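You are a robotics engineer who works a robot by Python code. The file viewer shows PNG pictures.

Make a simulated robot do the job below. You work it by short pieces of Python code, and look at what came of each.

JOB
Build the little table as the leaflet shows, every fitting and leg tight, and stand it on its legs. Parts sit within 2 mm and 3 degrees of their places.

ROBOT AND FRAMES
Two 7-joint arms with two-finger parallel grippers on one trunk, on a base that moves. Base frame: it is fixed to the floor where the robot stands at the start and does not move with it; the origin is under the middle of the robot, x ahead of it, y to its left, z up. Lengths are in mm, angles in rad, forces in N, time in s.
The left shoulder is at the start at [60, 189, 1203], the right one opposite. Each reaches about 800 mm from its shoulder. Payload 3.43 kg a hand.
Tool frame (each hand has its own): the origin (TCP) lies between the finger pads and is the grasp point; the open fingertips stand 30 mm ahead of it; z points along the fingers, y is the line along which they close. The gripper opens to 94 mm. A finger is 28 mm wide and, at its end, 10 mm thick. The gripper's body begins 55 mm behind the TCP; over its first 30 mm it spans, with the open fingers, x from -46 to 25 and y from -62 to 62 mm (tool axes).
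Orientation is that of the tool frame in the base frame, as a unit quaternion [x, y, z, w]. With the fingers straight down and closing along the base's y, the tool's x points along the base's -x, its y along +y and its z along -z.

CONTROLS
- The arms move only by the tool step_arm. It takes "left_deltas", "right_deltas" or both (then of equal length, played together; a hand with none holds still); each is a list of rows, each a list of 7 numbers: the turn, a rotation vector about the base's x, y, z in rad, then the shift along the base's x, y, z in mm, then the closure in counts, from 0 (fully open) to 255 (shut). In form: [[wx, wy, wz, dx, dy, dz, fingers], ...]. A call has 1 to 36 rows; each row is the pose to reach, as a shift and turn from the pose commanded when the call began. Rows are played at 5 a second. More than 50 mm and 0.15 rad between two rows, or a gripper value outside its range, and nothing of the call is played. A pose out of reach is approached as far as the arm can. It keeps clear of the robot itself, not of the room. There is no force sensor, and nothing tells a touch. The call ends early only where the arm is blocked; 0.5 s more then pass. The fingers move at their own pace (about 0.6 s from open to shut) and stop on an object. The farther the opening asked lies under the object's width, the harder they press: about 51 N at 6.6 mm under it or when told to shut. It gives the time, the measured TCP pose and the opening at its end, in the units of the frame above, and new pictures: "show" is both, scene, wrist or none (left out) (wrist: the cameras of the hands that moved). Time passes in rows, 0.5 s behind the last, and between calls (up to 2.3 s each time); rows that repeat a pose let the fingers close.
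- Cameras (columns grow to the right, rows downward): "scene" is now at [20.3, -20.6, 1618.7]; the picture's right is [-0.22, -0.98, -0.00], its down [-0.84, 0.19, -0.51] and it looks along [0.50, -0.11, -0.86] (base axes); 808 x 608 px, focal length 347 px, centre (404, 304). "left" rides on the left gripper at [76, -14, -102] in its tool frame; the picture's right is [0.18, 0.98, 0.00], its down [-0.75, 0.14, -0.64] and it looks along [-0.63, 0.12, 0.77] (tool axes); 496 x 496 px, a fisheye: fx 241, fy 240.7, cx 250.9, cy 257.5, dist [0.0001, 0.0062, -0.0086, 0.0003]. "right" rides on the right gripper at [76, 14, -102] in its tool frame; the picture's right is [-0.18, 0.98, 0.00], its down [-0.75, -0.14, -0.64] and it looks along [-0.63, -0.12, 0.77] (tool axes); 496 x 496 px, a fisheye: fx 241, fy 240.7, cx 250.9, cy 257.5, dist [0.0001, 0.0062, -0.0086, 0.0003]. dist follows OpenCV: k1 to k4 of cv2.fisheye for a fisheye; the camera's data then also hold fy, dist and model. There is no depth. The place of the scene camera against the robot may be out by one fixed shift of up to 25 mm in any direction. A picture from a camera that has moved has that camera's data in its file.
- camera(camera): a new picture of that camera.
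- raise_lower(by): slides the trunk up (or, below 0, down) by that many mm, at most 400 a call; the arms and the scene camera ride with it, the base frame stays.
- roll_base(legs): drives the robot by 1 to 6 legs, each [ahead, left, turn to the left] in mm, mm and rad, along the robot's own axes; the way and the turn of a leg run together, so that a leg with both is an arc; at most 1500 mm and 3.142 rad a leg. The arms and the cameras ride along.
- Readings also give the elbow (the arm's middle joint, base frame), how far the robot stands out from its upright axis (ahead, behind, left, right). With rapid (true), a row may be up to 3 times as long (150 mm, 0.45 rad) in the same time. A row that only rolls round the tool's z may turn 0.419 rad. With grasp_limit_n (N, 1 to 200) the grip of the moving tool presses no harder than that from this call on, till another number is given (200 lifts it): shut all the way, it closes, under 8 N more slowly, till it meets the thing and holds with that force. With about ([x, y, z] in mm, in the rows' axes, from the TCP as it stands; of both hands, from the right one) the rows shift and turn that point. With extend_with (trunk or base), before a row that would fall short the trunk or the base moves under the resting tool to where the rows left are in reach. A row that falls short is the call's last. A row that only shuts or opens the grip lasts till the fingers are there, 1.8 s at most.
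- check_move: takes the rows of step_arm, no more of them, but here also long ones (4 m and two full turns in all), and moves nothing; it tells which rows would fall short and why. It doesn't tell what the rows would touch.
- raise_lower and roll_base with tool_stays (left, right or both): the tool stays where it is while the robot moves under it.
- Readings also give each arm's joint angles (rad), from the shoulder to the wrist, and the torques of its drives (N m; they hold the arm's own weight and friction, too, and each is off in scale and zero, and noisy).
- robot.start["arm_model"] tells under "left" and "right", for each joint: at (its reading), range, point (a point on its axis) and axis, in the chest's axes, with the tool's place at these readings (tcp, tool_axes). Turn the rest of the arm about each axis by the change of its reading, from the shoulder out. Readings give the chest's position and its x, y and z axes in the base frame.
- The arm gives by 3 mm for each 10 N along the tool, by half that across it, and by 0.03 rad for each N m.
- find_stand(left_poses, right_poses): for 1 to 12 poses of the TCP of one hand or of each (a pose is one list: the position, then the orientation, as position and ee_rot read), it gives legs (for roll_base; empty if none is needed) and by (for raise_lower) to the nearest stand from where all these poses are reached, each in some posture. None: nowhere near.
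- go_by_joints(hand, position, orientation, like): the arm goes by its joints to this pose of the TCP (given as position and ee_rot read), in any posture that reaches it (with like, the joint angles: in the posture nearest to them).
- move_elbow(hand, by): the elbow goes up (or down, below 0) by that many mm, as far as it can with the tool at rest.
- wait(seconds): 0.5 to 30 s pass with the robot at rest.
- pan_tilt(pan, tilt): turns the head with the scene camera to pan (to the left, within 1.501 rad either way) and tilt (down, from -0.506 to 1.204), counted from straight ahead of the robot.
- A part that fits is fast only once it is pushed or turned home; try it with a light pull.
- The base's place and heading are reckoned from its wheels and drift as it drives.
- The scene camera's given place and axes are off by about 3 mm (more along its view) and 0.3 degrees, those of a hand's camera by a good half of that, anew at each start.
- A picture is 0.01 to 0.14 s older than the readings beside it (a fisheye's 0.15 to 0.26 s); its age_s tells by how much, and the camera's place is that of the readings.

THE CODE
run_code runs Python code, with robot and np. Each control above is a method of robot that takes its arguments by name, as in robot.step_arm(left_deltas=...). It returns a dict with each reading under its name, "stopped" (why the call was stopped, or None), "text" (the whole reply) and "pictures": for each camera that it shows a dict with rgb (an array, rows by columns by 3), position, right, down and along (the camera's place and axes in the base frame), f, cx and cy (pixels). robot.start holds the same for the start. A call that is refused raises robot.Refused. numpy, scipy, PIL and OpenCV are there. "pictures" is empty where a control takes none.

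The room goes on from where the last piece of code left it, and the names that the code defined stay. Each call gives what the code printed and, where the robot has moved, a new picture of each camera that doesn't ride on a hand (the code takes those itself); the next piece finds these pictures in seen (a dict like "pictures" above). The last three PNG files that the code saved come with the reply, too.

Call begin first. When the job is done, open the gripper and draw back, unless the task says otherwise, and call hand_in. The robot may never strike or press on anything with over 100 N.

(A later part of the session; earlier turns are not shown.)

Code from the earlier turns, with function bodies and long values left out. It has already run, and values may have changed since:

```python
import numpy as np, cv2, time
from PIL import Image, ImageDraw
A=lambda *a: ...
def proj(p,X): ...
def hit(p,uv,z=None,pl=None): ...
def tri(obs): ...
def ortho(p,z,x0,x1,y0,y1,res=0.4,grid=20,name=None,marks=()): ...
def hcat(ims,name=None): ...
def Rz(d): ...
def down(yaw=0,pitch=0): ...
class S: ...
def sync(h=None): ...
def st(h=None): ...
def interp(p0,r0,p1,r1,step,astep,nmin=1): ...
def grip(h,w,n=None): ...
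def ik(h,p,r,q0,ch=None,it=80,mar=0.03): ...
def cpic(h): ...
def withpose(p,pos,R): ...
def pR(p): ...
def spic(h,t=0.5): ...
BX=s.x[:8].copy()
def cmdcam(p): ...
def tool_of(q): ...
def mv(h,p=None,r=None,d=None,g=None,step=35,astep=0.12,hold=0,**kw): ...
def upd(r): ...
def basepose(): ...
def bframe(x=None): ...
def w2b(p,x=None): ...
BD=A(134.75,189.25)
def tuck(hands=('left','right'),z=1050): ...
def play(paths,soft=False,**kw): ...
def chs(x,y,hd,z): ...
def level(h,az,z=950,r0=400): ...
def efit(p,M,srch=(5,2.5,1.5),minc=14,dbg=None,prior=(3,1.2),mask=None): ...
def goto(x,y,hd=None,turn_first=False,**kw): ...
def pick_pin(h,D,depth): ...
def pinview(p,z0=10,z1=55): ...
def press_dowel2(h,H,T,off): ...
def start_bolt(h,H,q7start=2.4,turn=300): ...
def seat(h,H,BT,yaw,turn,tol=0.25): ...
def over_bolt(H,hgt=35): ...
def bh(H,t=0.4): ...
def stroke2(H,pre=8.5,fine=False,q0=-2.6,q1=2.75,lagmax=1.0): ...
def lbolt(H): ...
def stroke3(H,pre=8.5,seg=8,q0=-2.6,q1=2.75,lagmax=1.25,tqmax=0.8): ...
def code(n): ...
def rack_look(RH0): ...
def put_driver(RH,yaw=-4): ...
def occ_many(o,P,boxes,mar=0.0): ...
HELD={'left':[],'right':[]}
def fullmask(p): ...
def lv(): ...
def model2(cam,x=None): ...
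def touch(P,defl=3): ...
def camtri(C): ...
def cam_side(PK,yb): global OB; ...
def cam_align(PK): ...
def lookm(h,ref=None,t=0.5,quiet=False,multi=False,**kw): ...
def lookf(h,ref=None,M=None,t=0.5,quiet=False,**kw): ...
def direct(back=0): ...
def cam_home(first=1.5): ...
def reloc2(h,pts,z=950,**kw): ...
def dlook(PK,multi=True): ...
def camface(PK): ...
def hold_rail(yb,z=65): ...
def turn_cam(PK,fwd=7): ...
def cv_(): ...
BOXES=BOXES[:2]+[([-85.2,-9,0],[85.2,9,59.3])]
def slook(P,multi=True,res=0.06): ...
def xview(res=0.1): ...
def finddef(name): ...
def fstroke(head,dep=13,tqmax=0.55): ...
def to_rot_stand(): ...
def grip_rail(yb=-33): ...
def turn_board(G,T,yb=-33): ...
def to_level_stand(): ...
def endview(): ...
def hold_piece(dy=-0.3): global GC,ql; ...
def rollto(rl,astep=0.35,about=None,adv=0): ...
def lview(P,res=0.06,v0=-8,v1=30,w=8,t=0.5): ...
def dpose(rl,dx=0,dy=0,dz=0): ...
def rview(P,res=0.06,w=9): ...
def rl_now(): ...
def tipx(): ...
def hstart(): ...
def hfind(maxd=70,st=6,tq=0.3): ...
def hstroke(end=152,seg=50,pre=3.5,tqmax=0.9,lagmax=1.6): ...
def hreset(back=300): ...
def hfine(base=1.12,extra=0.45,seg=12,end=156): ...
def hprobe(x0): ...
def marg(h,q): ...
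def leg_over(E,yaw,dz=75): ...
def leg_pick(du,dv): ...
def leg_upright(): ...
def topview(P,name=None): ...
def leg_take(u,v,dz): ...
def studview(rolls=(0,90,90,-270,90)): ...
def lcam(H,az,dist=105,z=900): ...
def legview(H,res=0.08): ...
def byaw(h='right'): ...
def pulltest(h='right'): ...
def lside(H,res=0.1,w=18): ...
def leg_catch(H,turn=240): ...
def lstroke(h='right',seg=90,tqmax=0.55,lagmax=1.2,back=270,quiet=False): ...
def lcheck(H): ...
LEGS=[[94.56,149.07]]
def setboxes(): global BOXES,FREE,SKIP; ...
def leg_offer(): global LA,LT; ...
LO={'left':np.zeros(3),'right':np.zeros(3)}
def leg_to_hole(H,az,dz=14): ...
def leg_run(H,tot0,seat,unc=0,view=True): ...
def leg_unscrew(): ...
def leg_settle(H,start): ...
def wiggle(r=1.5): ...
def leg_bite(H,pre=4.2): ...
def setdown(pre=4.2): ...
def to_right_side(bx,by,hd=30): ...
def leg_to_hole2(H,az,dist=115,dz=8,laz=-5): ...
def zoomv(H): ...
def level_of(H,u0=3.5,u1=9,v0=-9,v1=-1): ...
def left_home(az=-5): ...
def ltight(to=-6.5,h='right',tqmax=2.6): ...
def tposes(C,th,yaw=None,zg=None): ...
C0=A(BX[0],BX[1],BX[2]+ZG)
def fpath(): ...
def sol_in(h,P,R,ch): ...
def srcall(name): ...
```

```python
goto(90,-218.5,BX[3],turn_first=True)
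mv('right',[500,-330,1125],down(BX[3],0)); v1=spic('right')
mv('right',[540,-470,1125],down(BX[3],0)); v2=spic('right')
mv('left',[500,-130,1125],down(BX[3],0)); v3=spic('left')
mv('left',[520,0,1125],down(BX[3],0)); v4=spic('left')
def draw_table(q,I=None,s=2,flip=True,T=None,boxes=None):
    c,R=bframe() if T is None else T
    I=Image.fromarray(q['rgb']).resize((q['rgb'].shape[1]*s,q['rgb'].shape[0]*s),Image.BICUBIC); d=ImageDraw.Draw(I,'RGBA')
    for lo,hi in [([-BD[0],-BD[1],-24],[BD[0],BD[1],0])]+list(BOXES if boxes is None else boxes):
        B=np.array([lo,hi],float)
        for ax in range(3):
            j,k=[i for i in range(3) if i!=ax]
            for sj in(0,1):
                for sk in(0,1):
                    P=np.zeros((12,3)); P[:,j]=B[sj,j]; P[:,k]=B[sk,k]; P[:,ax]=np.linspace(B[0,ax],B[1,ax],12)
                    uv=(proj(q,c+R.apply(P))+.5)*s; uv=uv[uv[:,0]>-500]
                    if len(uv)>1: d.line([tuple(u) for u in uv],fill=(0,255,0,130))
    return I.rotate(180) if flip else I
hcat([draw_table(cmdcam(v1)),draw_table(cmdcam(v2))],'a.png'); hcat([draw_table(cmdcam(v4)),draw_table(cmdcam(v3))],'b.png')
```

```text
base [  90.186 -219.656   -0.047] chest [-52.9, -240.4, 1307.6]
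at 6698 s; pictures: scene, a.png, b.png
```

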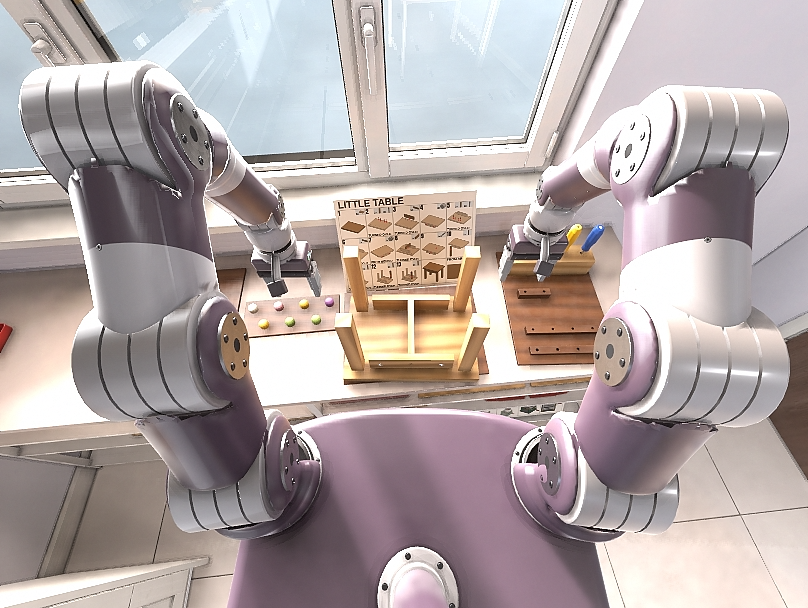

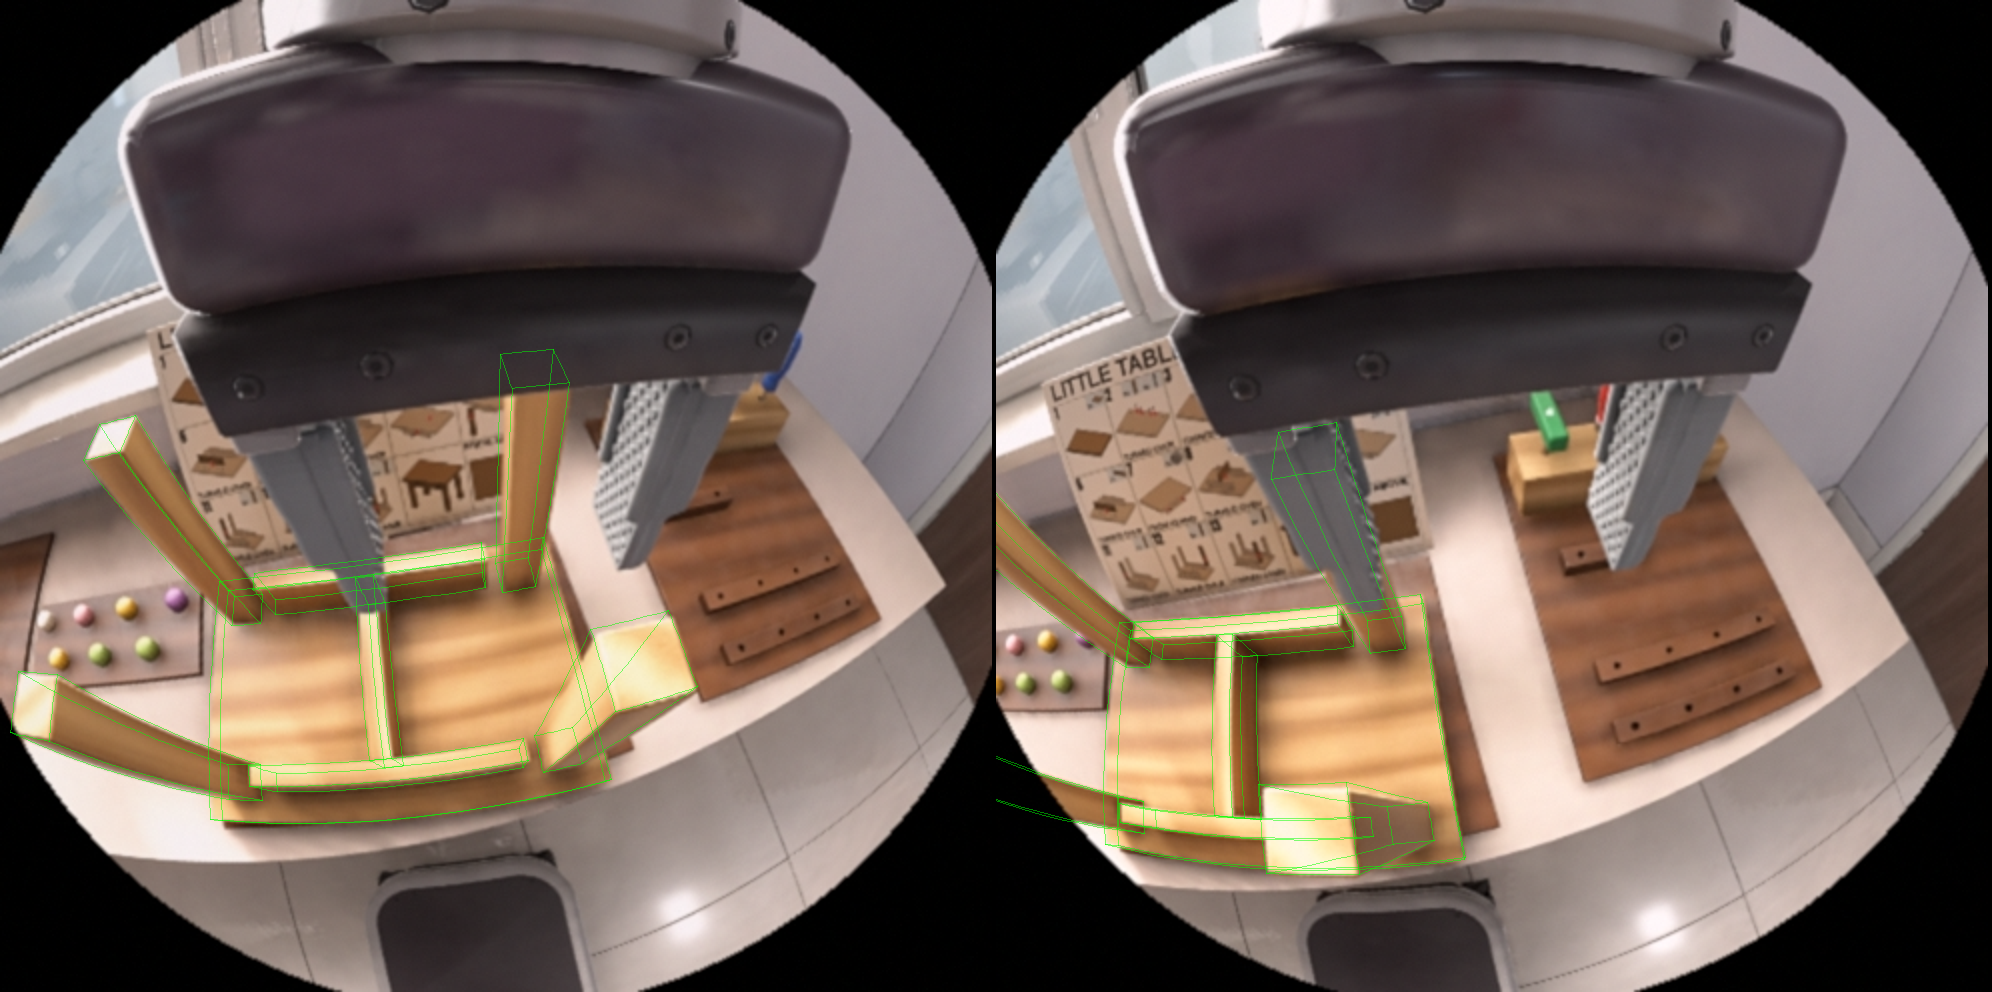

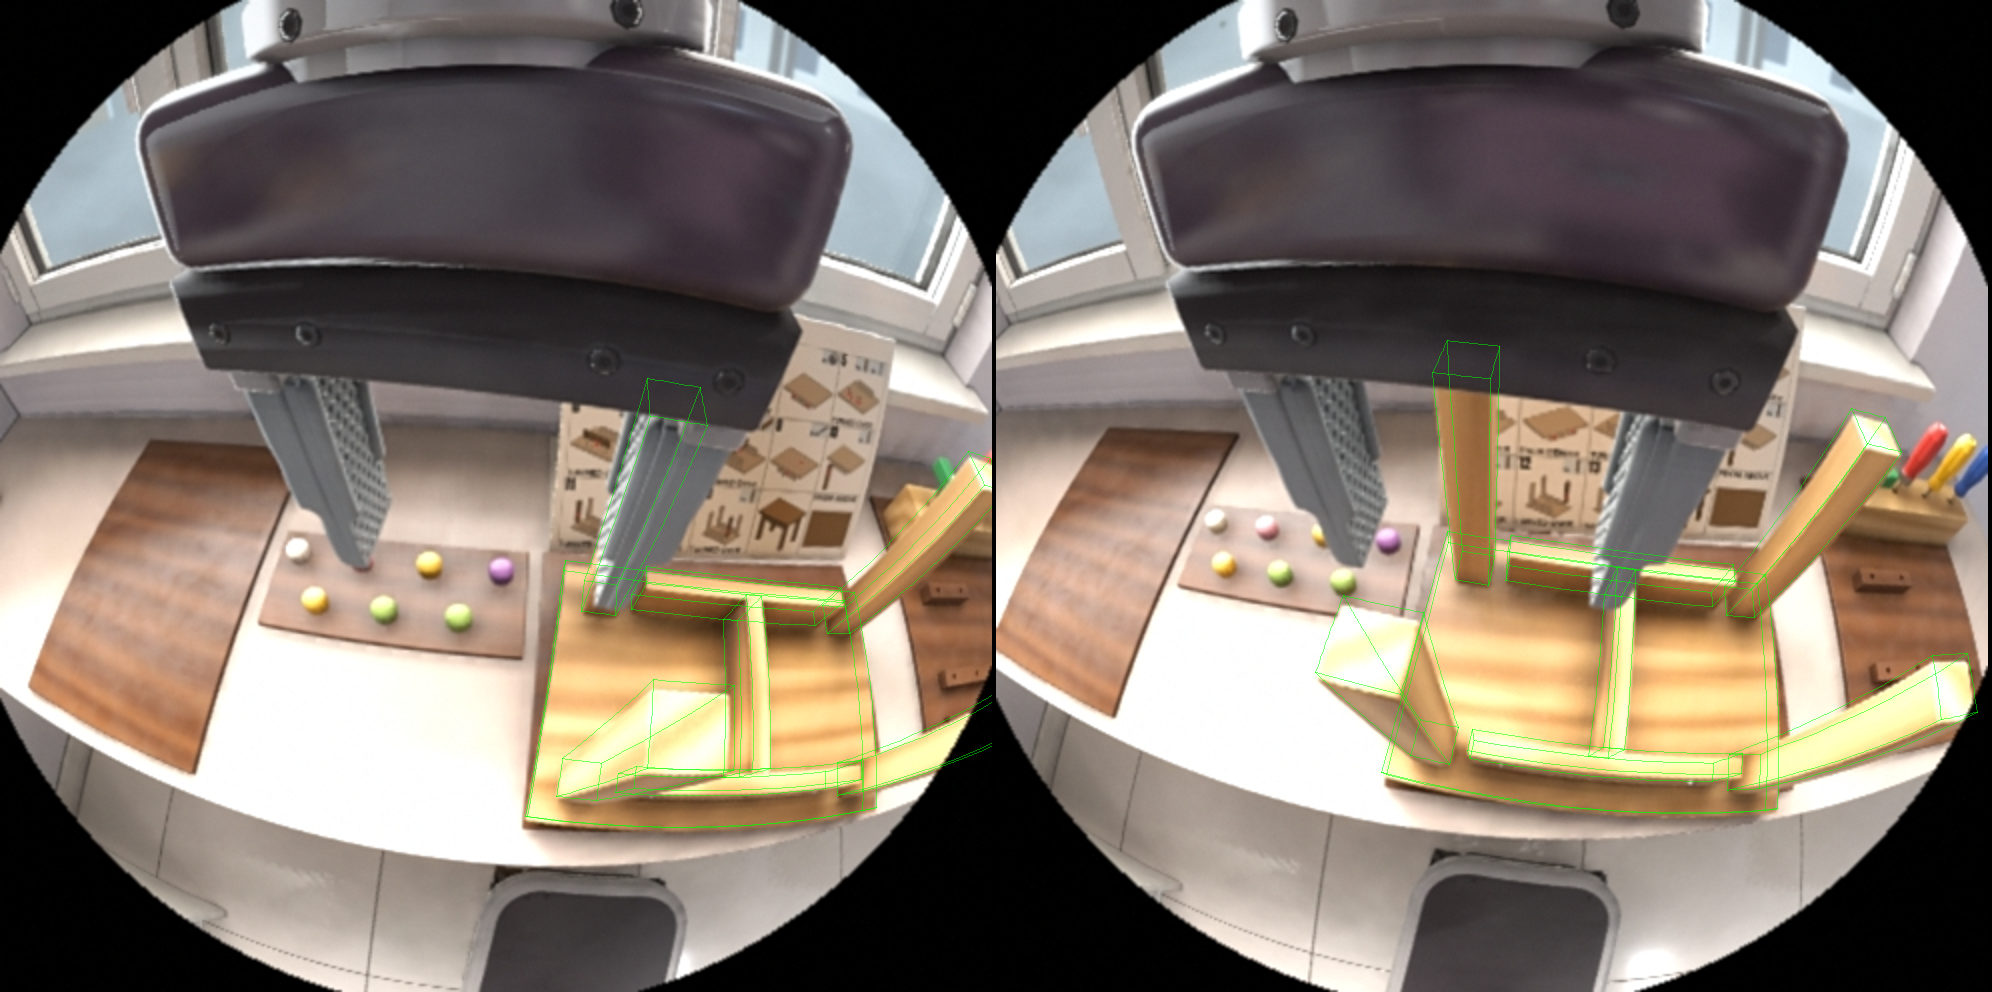

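```python
def fitv(p,T=None):
    q0=cmdcam(p); M=model2(q0['position']); mk=fullmask(p); best=None
    for s in ((0,0,0),(0,0,4),(0,0,-4),(0,4,0),(0,-4,0),(4,0,0),(-4,0,0)):
        q=efit(withpose(q0,q0['position']+A(s),pR(q0)),M,mask=mk)
        if q is not None and (best is None or q['n']>best['n']): best=q
    T,R=tool_of(best); print(p['h'],best['n'],best['ne'],(T-p['cp']).round(1),np.degrees((R*p['cr'].inv()).as_rotvec()).round(2)); return best
SKIP={3}
f1,f2,f3,f4=[fitv(v) for v in(v1,v2,v3,v4)]
def Wf(u,v): return (495.5-(u%996+.5)/2, 495.5-(v+.5)/2)
print('mat near right',hit(f2,Wf(1499,827),752),'far right',hit(f2,Wf(1428,562),752))
print('mat near left',hit(f4,Wf(524,828),752),'far left',hit(f4,Wf(545,551),752),'far right',hit(f4,Wf(843,567),752))
print('holder small',tri([(f2,Wf(1560,551)),(f3,Wf(1857,569))]))
print('holder long',tri([(f2,Wf(1595,663)),(f1,Wf(701,596))]),tri([(f2,Wf(1595,663)),(f3,Wf(1873,665))]))
print('rack corner',tri([(f2,Wf(1523,478)),(f3,Wf(1850,517))]))
print('leaflet TR',tri([(f4,Wf(893,339)),(f3,Wf(1805,307))]),'BR',tri([(f4,Wf(846,560)),(f2,Wf(1432,551))]))
hcat([ortho(f4,752,380,900,-300,200,0.55,50),ortho(f2,752,380,900,-800,-300,0.55,50)],'a.png')
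```

```text
right 207 359 [2.  0.6 0.3] [0.1  0.19 0.37]
right 173 291 [5.2 0.3 1.8] [-0.01  0.43  0.72]
left 218 361 [ 1.7 -2.2  4.4] [ 0.53 -0.14  0.27]
left 179 245 [ 2.  -0.4  6.3] [ 0.38 -0.09  0.08]
mat near right [ 450.218 -460.528  752.   ] far right [ 747.362 -445.826  752.   ]
mat near left [432.654 -43.362 752.   ] far left [740.584 -32.162 752.   ] far right [ 751.254 -447.308  752.   ]
holder small (array([ 718.994, -592.114,  769.23 ]), [0.78, 0.78])
holder long (array([ 586.837, -592.937,  756.219]), [1.54, 1.54]) (array([ 586.824, -591.887,  758.803]), [0.88, 0.88])
rack corner (array([ 776.148, -562.974,  821.728]), [10.99, 10.99])
leaflet TR (array([ 924.877, -452.683, 1005.615]), [0.33, 0.33]) BR (array([ 759.306, -452.535,  756.119]), [0.72, 0.72])
at 6698 s; pictures: a.png
```

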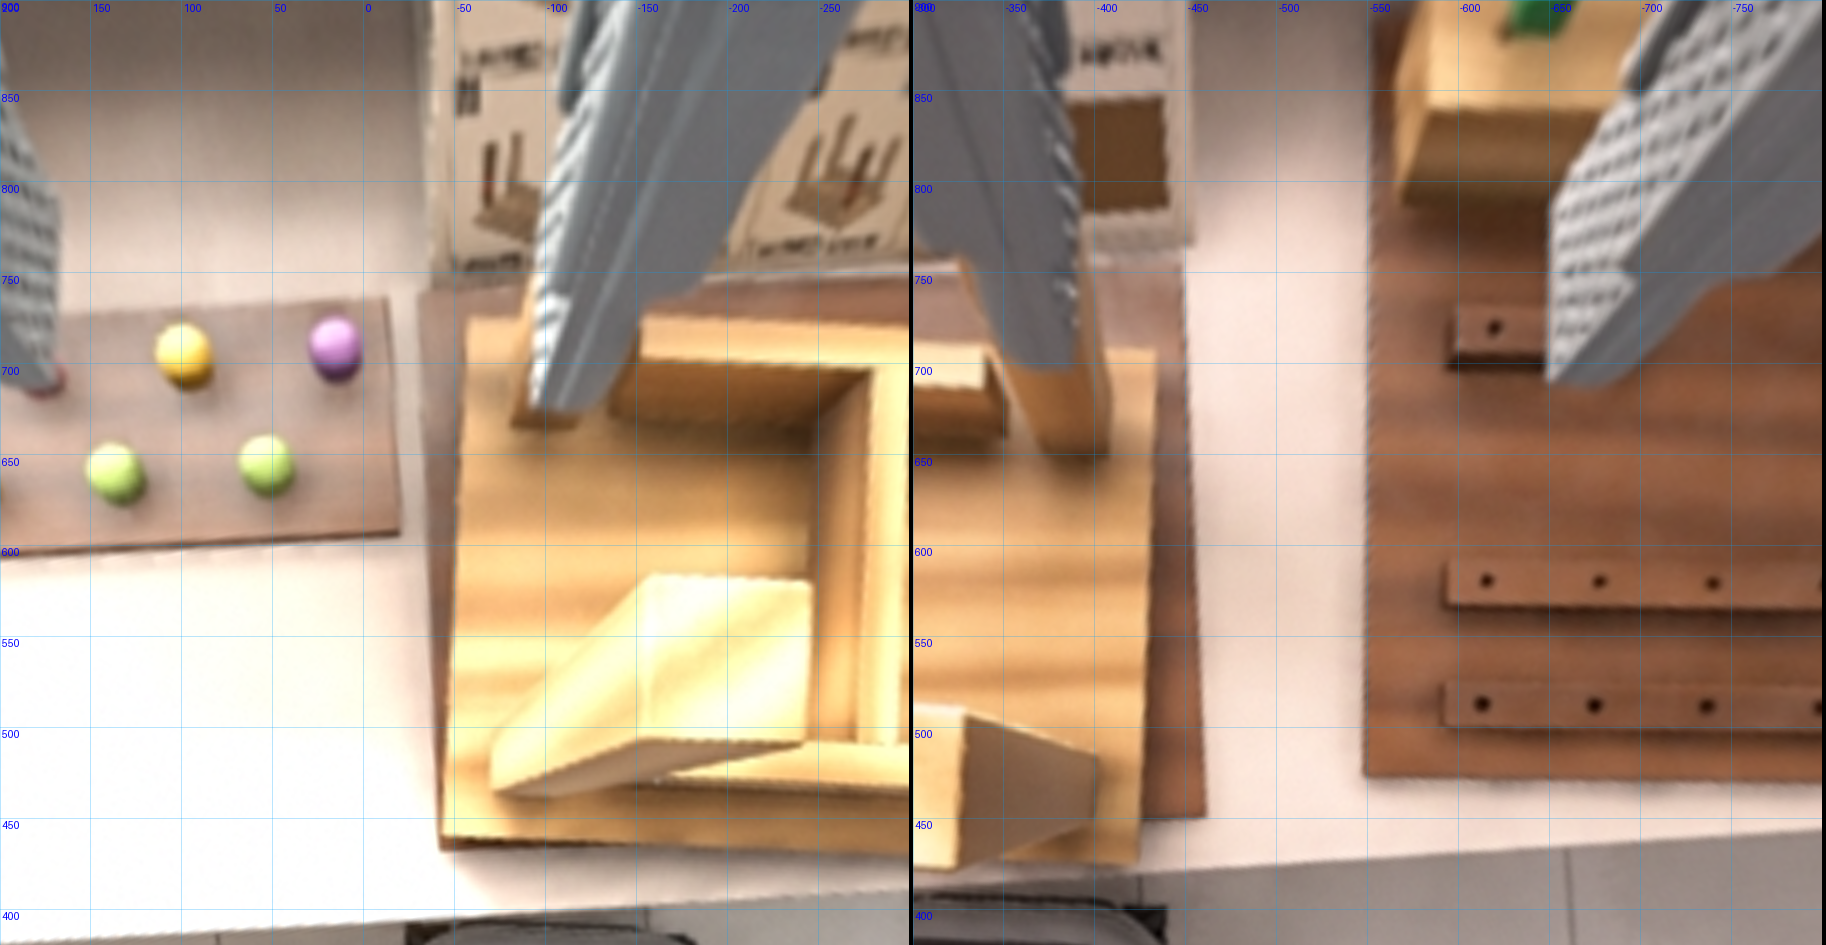

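```python
for dz in (100,150,200):
    ch=chs(0,0,0,1000+dz)
    for h in('left','right'):
        P,R=tposes(A(462,0,1000),0,0)[h]; q=sol_in(h,P,R,ch)[0]; Q=[];E=0
        pth=[(A(462,0,1000),0,0)]+[(A(445,0,1000),t,0) for t in range(15,181,15)]+[(A(478,0,1000),180,3)]
        for C,t,yw in pth:
            P,R=tposes(C,t,yw)[h]; q,e,ea=ik(h,P,R,q,ch,it=40); Q.append(q); E=max(E,e+ea)
        Q=A(Q); print(dz,h,'err %.1f'%E,'min',Q.min(0).round(2),'max',Q.max(0).round(2),'end',Q[-1].round(2))
tuck(('left','right'),1130)
goto(-300,-202,BX[3])
```

```text
100 left err 0.0 min [ 0.33  0.2   0.12  1.07 -2.04 -1.79 -2.74] max [ 0.51  1.18  1.24  1.61 -1.77 -1.76  0.75] end [ 0.33  1.18  0.12  1.07 -1.77 -1.76  0.75]
100 right err 0.0 min [ 0.32  0.73  0.26  0.67 -2.09 -1.82 -2.28] max [ 0.52  1.07  0.62  1.91 -1.78 -1.63  0.25] end [ 0.46  0.83  0.26  1.76 -2.07 -1.71  0.25]
150 left err 0.0 min [ 0.33  0.33  0.12  0.97 -2.05 -1.77 -2.79] max [ 0.51  1.32  1.31  1.46 -1.78 -1.74  0.72] end [ 0.33  1.32  0.12  0.97 -1.78 -1.75  0.72]
150 right err 0.0 min [ 0.32  0.91  0.24  0.61 -2.09 -1.81 -2.33] max [ 0.52  1.27  0.54  1.85 -1.79 -1.59  0.18] end [ 0.46  0.99  0.24  1.7  -2.08 -1.67  0.18]
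200 left err 0.0 min [ 0.33  0.47  0.1   0.83 -2.06 -1.77 -2.83] max [ 0.51  1.48  1.35  1.32 -1.78 -1.72  0.71] end [ 0.33  1.48  0.1   0.83 -1.78 -1.75  0.71]
200 right err 0.0 min [ 0.32  1.1   0.18  0.56 -2.09 -1.8  -2.36] max [ 0.52  1.52  0.38  1.79 -1.8  -1.57  0.13] end [ 0.46  1.18  0.18  1.64 -2.08 -1.65  0.13]
base [-295.078 -201.296   -0.044] chest [-378.8, -27.8, 1308.5]
at 6703 s; pictures: scene
```

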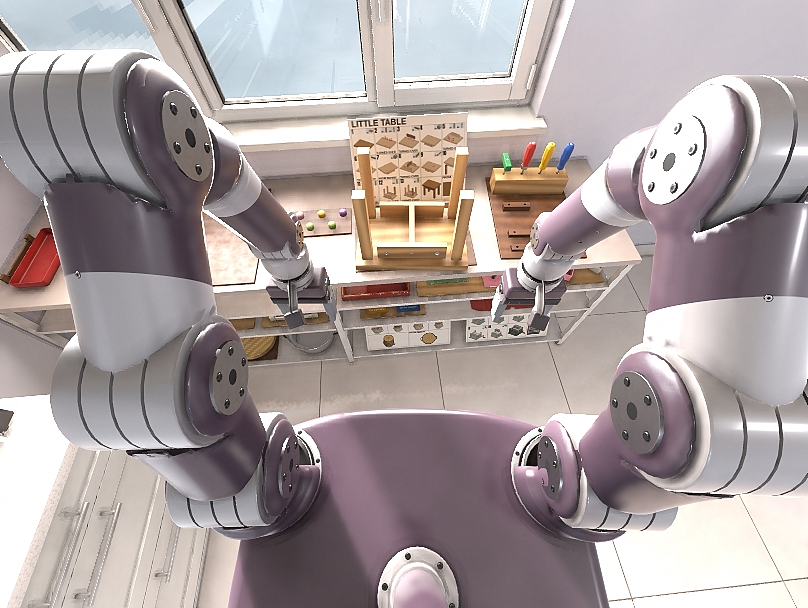

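```python
def wpath(h,P,R,step=30,astep=0.1):
    W0=S.cp[h]-S.cr[h].apply([0,0,205]); W1=A(P)-R.apply([0,0,205])
    return [(w+r.apply([0,0,205]),r) for w,r in interp(W0,S.cr[h],W1,R,step*0.7,astep)]
b=basepose(); HD=np.degrees(b[2]); CD=A(b[0],b[1],0)+Rz(HD).apply([445,0,1168])
for h,az in(('left',HD+18),('right',HD-22)):
    level(h,az,1080,420)
    P,R=tposes(CD,180,HD)[h]
    play({h:wpath(h,P,R)}); st(h); print(S.last[h+'_elbow'] if h+'_elbow' in S.last else [k for k in S.last])
```

```text
left [ 0.33  0.33  1.47  1.15 -0.02 -1.21  0.  ]
left pos [ 245.539  -75.819 1168.013] err [-5.04   0.56   0.013] rerr(deg) [-0.3  0.2  0.1] w 69.8 q [ 0.33  0.95  0.76  0.63 -1.8  -1.81  0.78] tq [ -0.3 -11.   -6.7  -4.7   0.8  -0.9   0. ] t 6713.8
[46.9, 35.0, 1335.8]
right [ 0.38  0.72  0.8   1.67  0.   -1.45  0.  ]
right pos [  45.841 -367.44  1168.013] err [-2.542 -1.63   0.013] rerr(deg) [ 0.2  0.1 -0.1] w 70.1 q [ 0.52  0.65  0.68  1.66 -2.09 -1.65  0.13] tq [  0.5 -12.8  -5.2  -1.   -0.2  -1.3   0.1] t 6724.3
[-318.4, -446.5, 1429.1]
at 6724 s; pictures: scene
```

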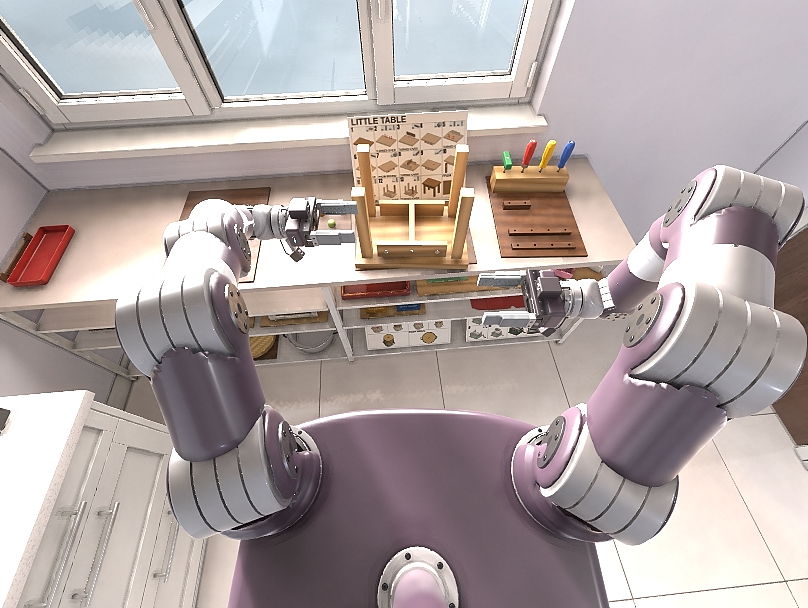

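```python
def both(ps,**kw):
    return play({h:[p[h] for p in ps] for h in('left','right')},**kw)
def lg(tag=''):
    o=tag
    for h in('left','right'):
        e=np.degrees((S.cr[h].inv()*S.rot[h]).as_rotvec())
        o+=' | %s d%s r%s q%s w%.1f'%(h[0],(S.pos[h]-S.cp[h]).round(1),e.round(1),S.q[h].round(2),S.w[h])
    print(o,'ch %.0f'%S.last['chest position'][2])
DRY={}
for t0 in range(180,0,-30):
    both([tposes(CD,t,HD) for t in np.linspace(t0,t0-30,9)[1:]]); lg(str(t0-30)); DRY[t0-30]=({h:S.tq[h].copy() for h in S.tq},{h:S.q[h].copy() for h in S.q})
pl,pr=cpic('left'),cpic('right'); hcat([Image.fromarray(pl['rgb']).resize((900,900)),Image.fromarray(pr['rgb']).resize((900,900))],'a.png')
```

```text
150 | l d[-4.3 -0.6  1.5] r[-0.  -0.1 -0.1] q[ 0.34  0.74  0.94  0.6  -1.79 -1.83  0.31] w69.8 | r d[-1.2  0.2  0.8] r[-0.  -0.4  0.1] q[ 0.5   0.79  0.74  1.47 -2.07 -1.64 -0.4 ] w70.1 ch 1299
120 | l d[-5.  -0.3 -0.2] r[-0.  -0.2  0. ] q[ 0.37  0.46  1.15  0.66 -1.82 -1.85 -0.22] w69.8 | r d[-1.8  0.5 -0.5] r[ 0.  -0.4  0.2] q[ 0.46  0.93  0.74  1.25 -2.02 -1.67 -0.84] w70.1 ch 1299
90 | l d[-4.   0.1  1. ] r[ 0.2 -0.   0. ] q[ 0.41  0.17  1.39  0.72 -1.85 -1.87 -0.76] w69.8 | r d[-1.7 -0.3  0.5] r[ 0.2 -0.3  0.1] q[ 0.41  1.04  0.7   1.03 -1.96 -1.72 -1.23] w70.1 ch 1294
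60 | l d[-4.5 -0.2  2.2] r[ 0.3 -0.2 -0.1] q[ 0.46  0.04  1.54  0.84 -1.92 -1.86 -1.42] w69.8 | r d[-1.6 -0.9 -0.1] r[ 0.3 -0.2  0.3] q[ 0.37  1.18  0.62  0.8  -1.89 -1.76 -1.58] w70.1 ch 1310
30 | l d[-3.6 -0.4  1.1] r[-0.1  0.1  0.1] q[ 0.51  0.13  1.58  0.91 -2.01 -1.82 -2.15] w69.8 | r d[-0.2 -0.6 -0.5] r[ 0.1 -0.1  0.3] q[ 0.34  1.25  0.57  0.62 -1.84 -1.79 -1.95] w70.1 ch 1332
0 | l d[-3.5 -1.3  1.1] r[-0.  -0.3  0.1] q[ 0.52  0.25  1.68  0.74 -2.05 -1.79 -2.73] w69.8 | r d[-2.7 -0.3 -0.1] r[-0.2  0.   0.1] q[ 0.33  1.1   0.67  0.58 -1.81 -1.8  -2.39] w70.1 ch 1332
at 6738 s; pictures: scene, a.png
```

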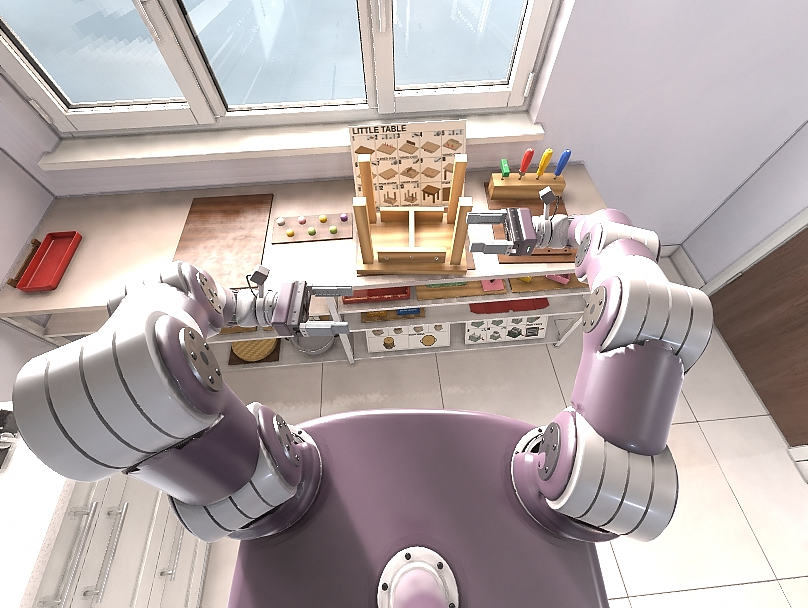

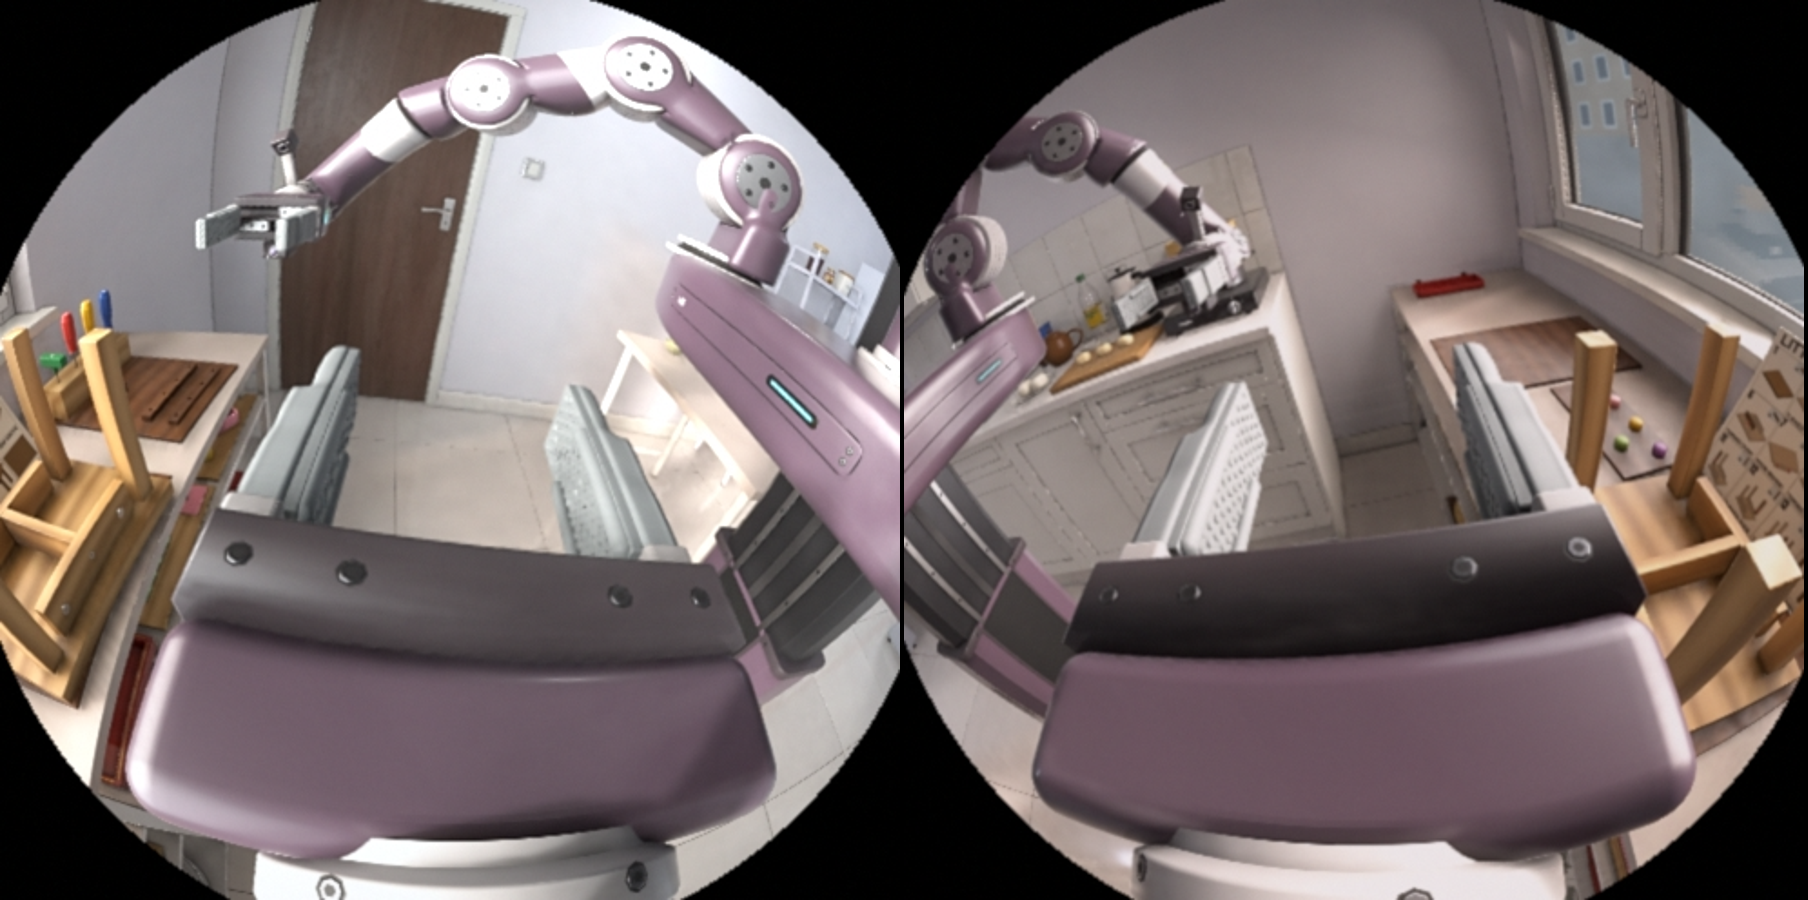

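```python
def crel(x,z,y=0): return A(b[0],b[1],0)+Rz(HD).apply([x,y,z])
def spread(ps,d): return {h:(p-r.apply([0,0,d]),r) for h,(p,r) in ps.items()}
zc=1185
both([tposes(crel(x,z),0,HD) for x,z in zip(np.linspace(445,465,4),np.linspace(1168,zc,4))]); lg('start')
for t0 in range(0,180,30):
    both([tposes(crel(np.interp(t,[0,30,150,180],[465,455,450,455]),zc),t,HD) for t in np.linspace(t0,t0+30,11)[1:]]); lg(str(t0+30))
both([tposes(crel(455+25*s,zc),180,HD+3*s) for s in np.linspace(0,1,6)[1:]]); lg('end')
both([spread(tposes(crel(480,zc),180,HD+3),d) for d in (20,40,60,80,100)]); lg('spread')
both([spread(tposes(crel(480-30*s,zc),180,HD+3-3*s),100*(1-s)) for s in np.linspace(0,1,8)[1:]])
for t0 in range(180,0,-60):
    both([tposes(crel(np.interp(t,[0,30,150,180],[465,455,450,450]),zc),t,HD) for t in np.linspace(t0,t0-60,13)[1:]])
both([spread(tposes(crel(465,zc),0,HD),d) for d in (20,40,60,75)]); lg('spread0')
```

```text
start | l d[-4.2 -1.1  2.4] r[-0.  -0.3 -0.1] q[ 0.49  0.24  1.63  0.73 -2.01 -1.81 -2.66] w69.8 | r d[-1.9 -0.4  0.5] r[-0.  -0.   0.1] q[ 0.32  1.16  0.58  0.54 -1.78 -1.81 -2.3 ] w70.1 ch 1332
30 | l d[-5.3 -1.   0.7] r[ 0.2  0.  -0. ] q[ 0.49  0.11  1.53  0.93 -1.99 -1.83 -2.11] w69.8 | r d[-1.6  0.1 -0.2] r[0.1 0.1 0.3] q[ 0.34  1.23  0.56  0.62 -1.83 -1.8  -1.91] w70.1 ch 1332
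60 | l d[-3.7  0.1  2. ] r[-0.  -0.3 -0. ] q[ 0.45  0.17  1.33  0.99 -1.94 -1.84 -1.5 ] w69.8 | r d[-1.3  0.1  0.1] r[ 0.1 -0.1  0.1] q[ 0.36  1.23  0.59  0.75 -1.88 -1.76 -1.56] w70.1 ch 1332
90 | l d[-2.6 -0.9  2.1] r[ 0.3 -0.3  0. ] q[ 0.4   0.36  1.12  0.95 -1.88 -1.83 -0.89] w69.8 | r d[-0.5 -1.7 -0.6] r[-0.1 -0.2  0.2] q[ 0.4   1.14  0.66  0.96 -1.95 -1.72 -1.21] w70.1 ch 1332
120 | l d[-5.4  0.7  1.9] r[ 0.1 -0.   0.1] q[ 0.36  0.6   0.91  0.88 -1.84 -1.82 -0.32] w69.8 | r d[-0.7 -0.7  1.7] r[-0.1  0.2  0. ] q[ 0.45  1.    0.73  1.19 -2.01 -1.67 -0.84] w70.1 ch 1332
150 | l d[-3.6 -1.5  1.6] r[ 0.2 -0.1 -0.2] q[ 0.34  0.86  0.7   0.79 -1.82 -1.81  0.23] w69.8 | r d[-1.6 -0.7  0.8] r[0.4 0.2 0.2] q[ 0.5   0.84  0.74  1.43 -2.06 -1.63 -0.4 ] w70.1 ch 1332
180 | l d[-4.2 -0.1  2.1] r[-0.1 -0.2 -0.1] q[ 0.33  1.11  0.53  0.73 -1.81 -1.8   0.74] w69.8 | r d[-1.8 -0.7  0.2] r[0.2 0.1 0.3] q[ 0.51  0.71  0.68  1.61 -2.07 -1.64  0.14] w70.1 ch 1332
end | l d[-3.7  0.5 -0.5] r[ 0.1 -0.1 -0.3] q[ 0.33  1.15  0.5   0.7  -1.77 -1.77  0.78] w69.8 | r d[-3.5 -0.5  0.6] r[-0.   0.1  0.1] q[ 0.46  0.79  0.6   1.48 -2.07 -1.7   0.24] w70.1 ch 1332
spread | l d[-4.3 -0.9  0.7] r[ 0.1  0.  -0.2] q[ 0.51  1.4   0.26  0.49 -1.84 -1.95  0.93] w69.8 | r d[-0.5 -0.3 -0.3] r[0.2 0.1 0.1] q[ 0.66  0.94  0.48  1.26 -2.23 -1.86  0.35] w70.1 ch 1332
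spread0 | l d[-4.4  1.   1.3] r[ 0.1  0.1 -0.2] q[ 0.67  0.46  1.38  0.74 -2.16 -1.91 -2.68] w69.8 | r d[-1.2 -0.6  0.5] r[ 0.1 -0.2  0.2] q[ 0.45  1.36  0.38  0.38 -1.83 -1.95 -2.18] w70.1 ch 1332
at 6768 s; pictures: scene
```

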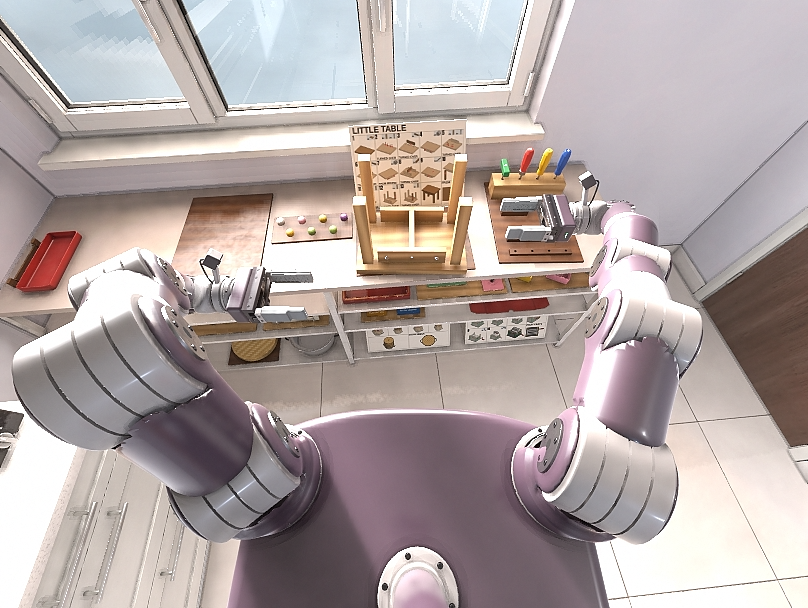

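```python
t=A(BX[0],BX[1],0)-Rz(BX[3]).apply([465,0,0]); goto(t[0],t[1],BX[3])
print(S.cp)
grip('left',90); grip('right',90)
def lift(by):
    z0=S.last['chest position'][2]; upd(robot.raise_lower(by=float(by))); dz=S.last['chest position'][2]-z0
    for h in S.cp: S.cp[h]=S.cp[h]+A(0,0,by)
    lg('lift %.1f'%dz)
sync()
lift(-110)
vl,vr=spic('left'),spic('right')
hcat([draw_table(cmdcam(vl),flip=False),draw_table(cmdcam(vr),flip=False)],'a.png')
```

```text
base [ 107.164 -219.592   -0.068] chest [-44.7, -245.3, 1331.8]
{'left': array([ 481.579,  -15.905, 1187.813]), 'right': array([ 648.939, -475.348, 1188.213])}
lift -106.7 | l d[-0.4  0.1  0.7] r[0.1 0.  0.1] q[ 0.67  0.47  1.4   0.71 -2.15 -1.91 -2.68] w90.1 | r d[ 1.3 -0.7  2.4] r[-0.1 -0.  -0.1] q[ 0.45  1.38  0.37  0.38 -1.83 -1.95 -2.18] w90.3 ch 1225
at 6776 s; pictures: scene, a.png
```

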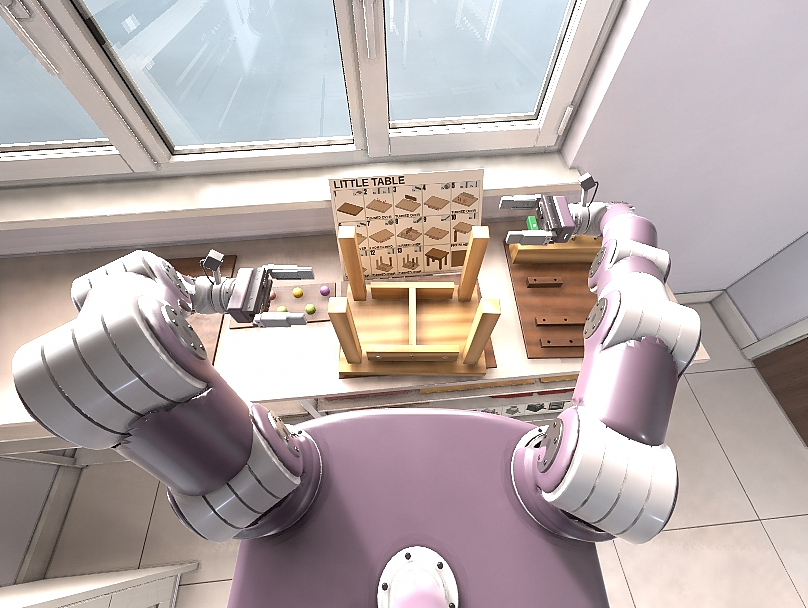

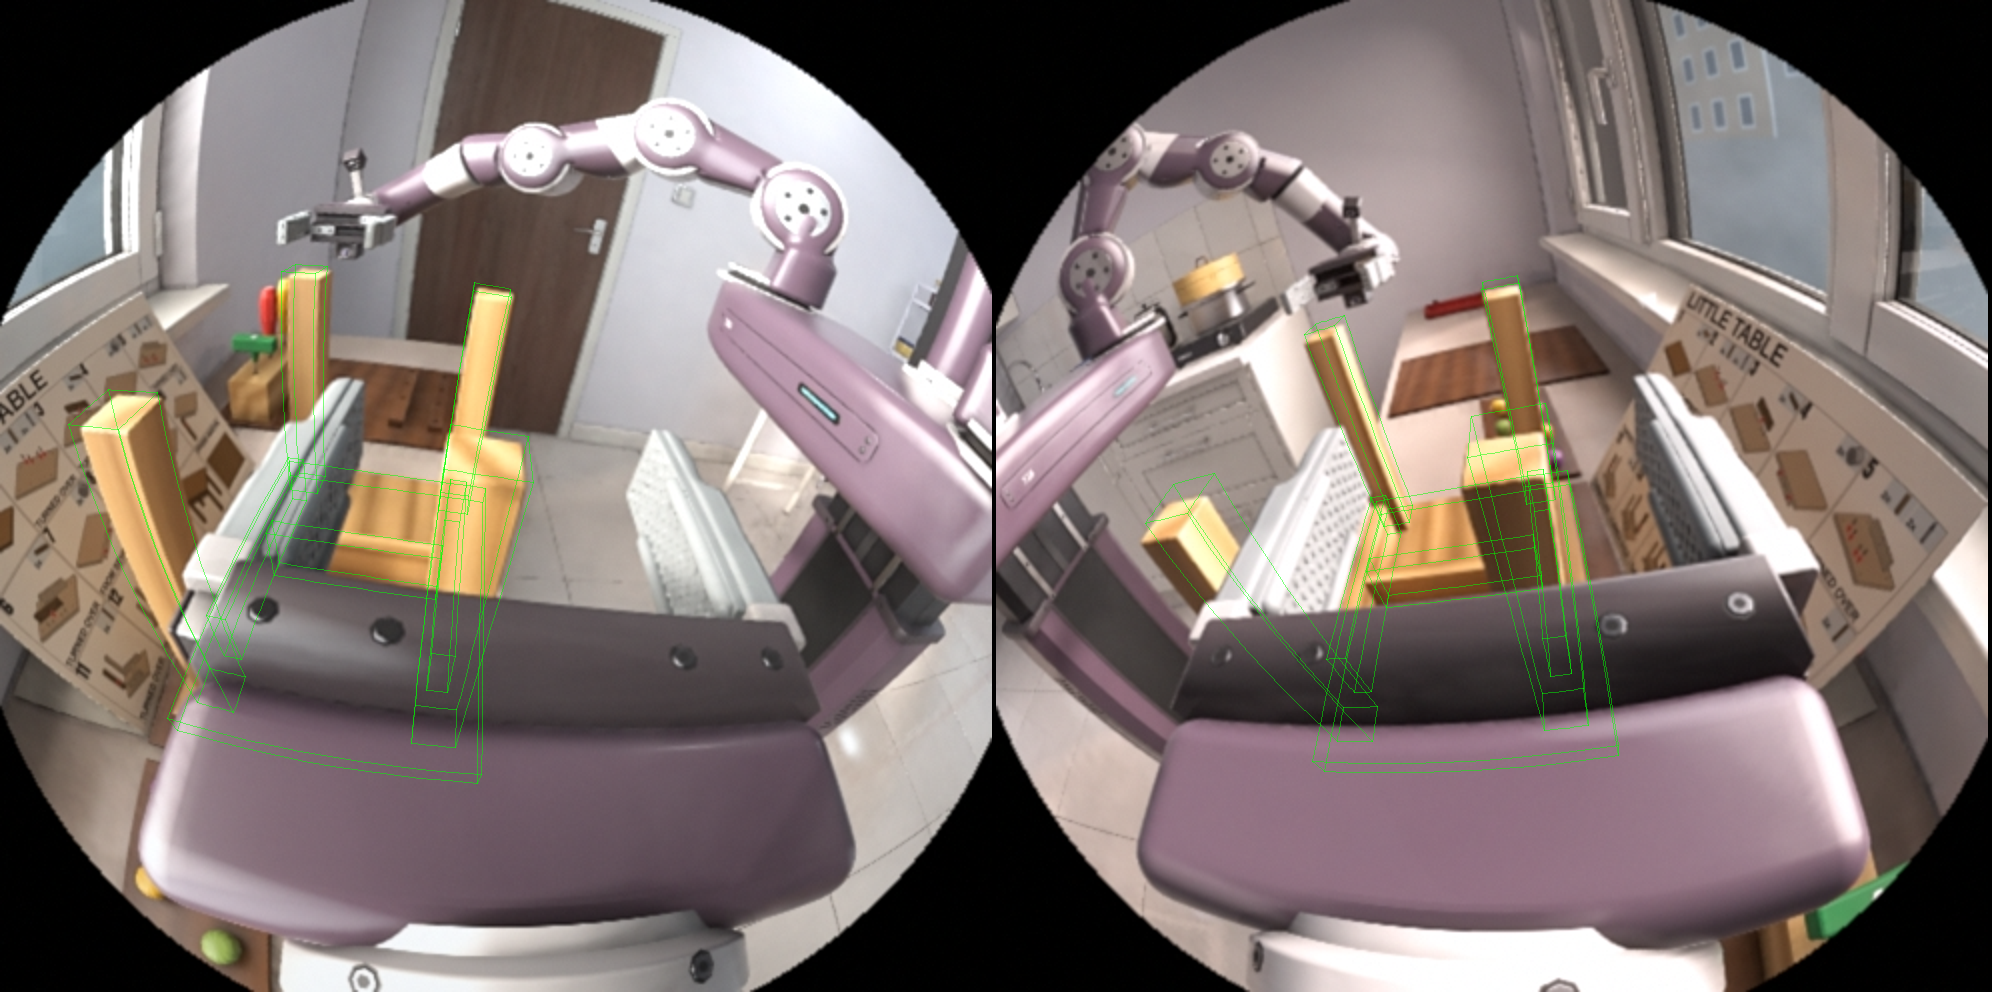

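```python
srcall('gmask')
lift(-190)
vl,vr=spic('left'),spic('right')
SKIP=set()
def fitv(p,rng=8,dbg=None,q0=None):
    q0=cmdcam(p) if q0 is None else q0; M=model2(q0['position']); mk=fullmask(p); best=None
    ss=[(0,0,0)]+[tuple(s*rng*np.eye(3)[i]) for i in range(3) for s in(-1,-.5,.5,1)]
    for s in ss:
        q=efit(withpose(q0,q0['position']+A(s),pR(q0)),M,mask=mk,prior=(5,1.2))
        if q is not None and (best is None or q['n']>best['n']): best=q
    best=efit(best,M,mask=mk,srch=(2.5,1.5),dbg=dbg) or best
    T,R=tool_of(best); print(p['h'],best['n'],best['ne'],'true-cmd',(T-p['cp']).round(1),np.degrees((R*p['cr'].inv()).as_rotvec()).round(2),'true',w2b(T).round(1)); return best
fl,fr=fitv(vl),fitv(vr)
hcat([draw_table(fl,flip=False),draw_table(fr,flip=False)],'a.png')
```

```text
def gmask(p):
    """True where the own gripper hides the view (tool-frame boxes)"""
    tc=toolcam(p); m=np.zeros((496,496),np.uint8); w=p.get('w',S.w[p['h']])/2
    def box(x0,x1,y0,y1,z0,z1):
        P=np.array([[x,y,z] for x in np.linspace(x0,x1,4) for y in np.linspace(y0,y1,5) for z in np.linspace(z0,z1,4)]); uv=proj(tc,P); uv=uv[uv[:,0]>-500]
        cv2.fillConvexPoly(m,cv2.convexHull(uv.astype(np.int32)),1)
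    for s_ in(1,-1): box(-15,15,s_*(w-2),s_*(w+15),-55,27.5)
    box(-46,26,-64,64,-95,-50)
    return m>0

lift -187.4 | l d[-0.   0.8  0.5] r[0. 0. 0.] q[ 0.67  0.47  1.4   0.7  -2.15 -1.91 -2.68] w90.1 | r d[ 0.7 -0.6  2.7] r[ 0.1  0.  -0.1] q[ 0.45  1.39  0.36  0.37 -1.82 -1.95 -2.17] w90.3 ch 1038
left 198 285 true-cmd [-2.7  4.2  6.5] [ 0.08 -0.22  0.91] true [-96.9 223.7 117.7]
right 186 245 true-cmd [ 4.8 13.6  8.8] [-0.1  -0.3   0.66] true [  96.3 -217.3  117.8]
at 6780 s; pictures: scene, a.png
```

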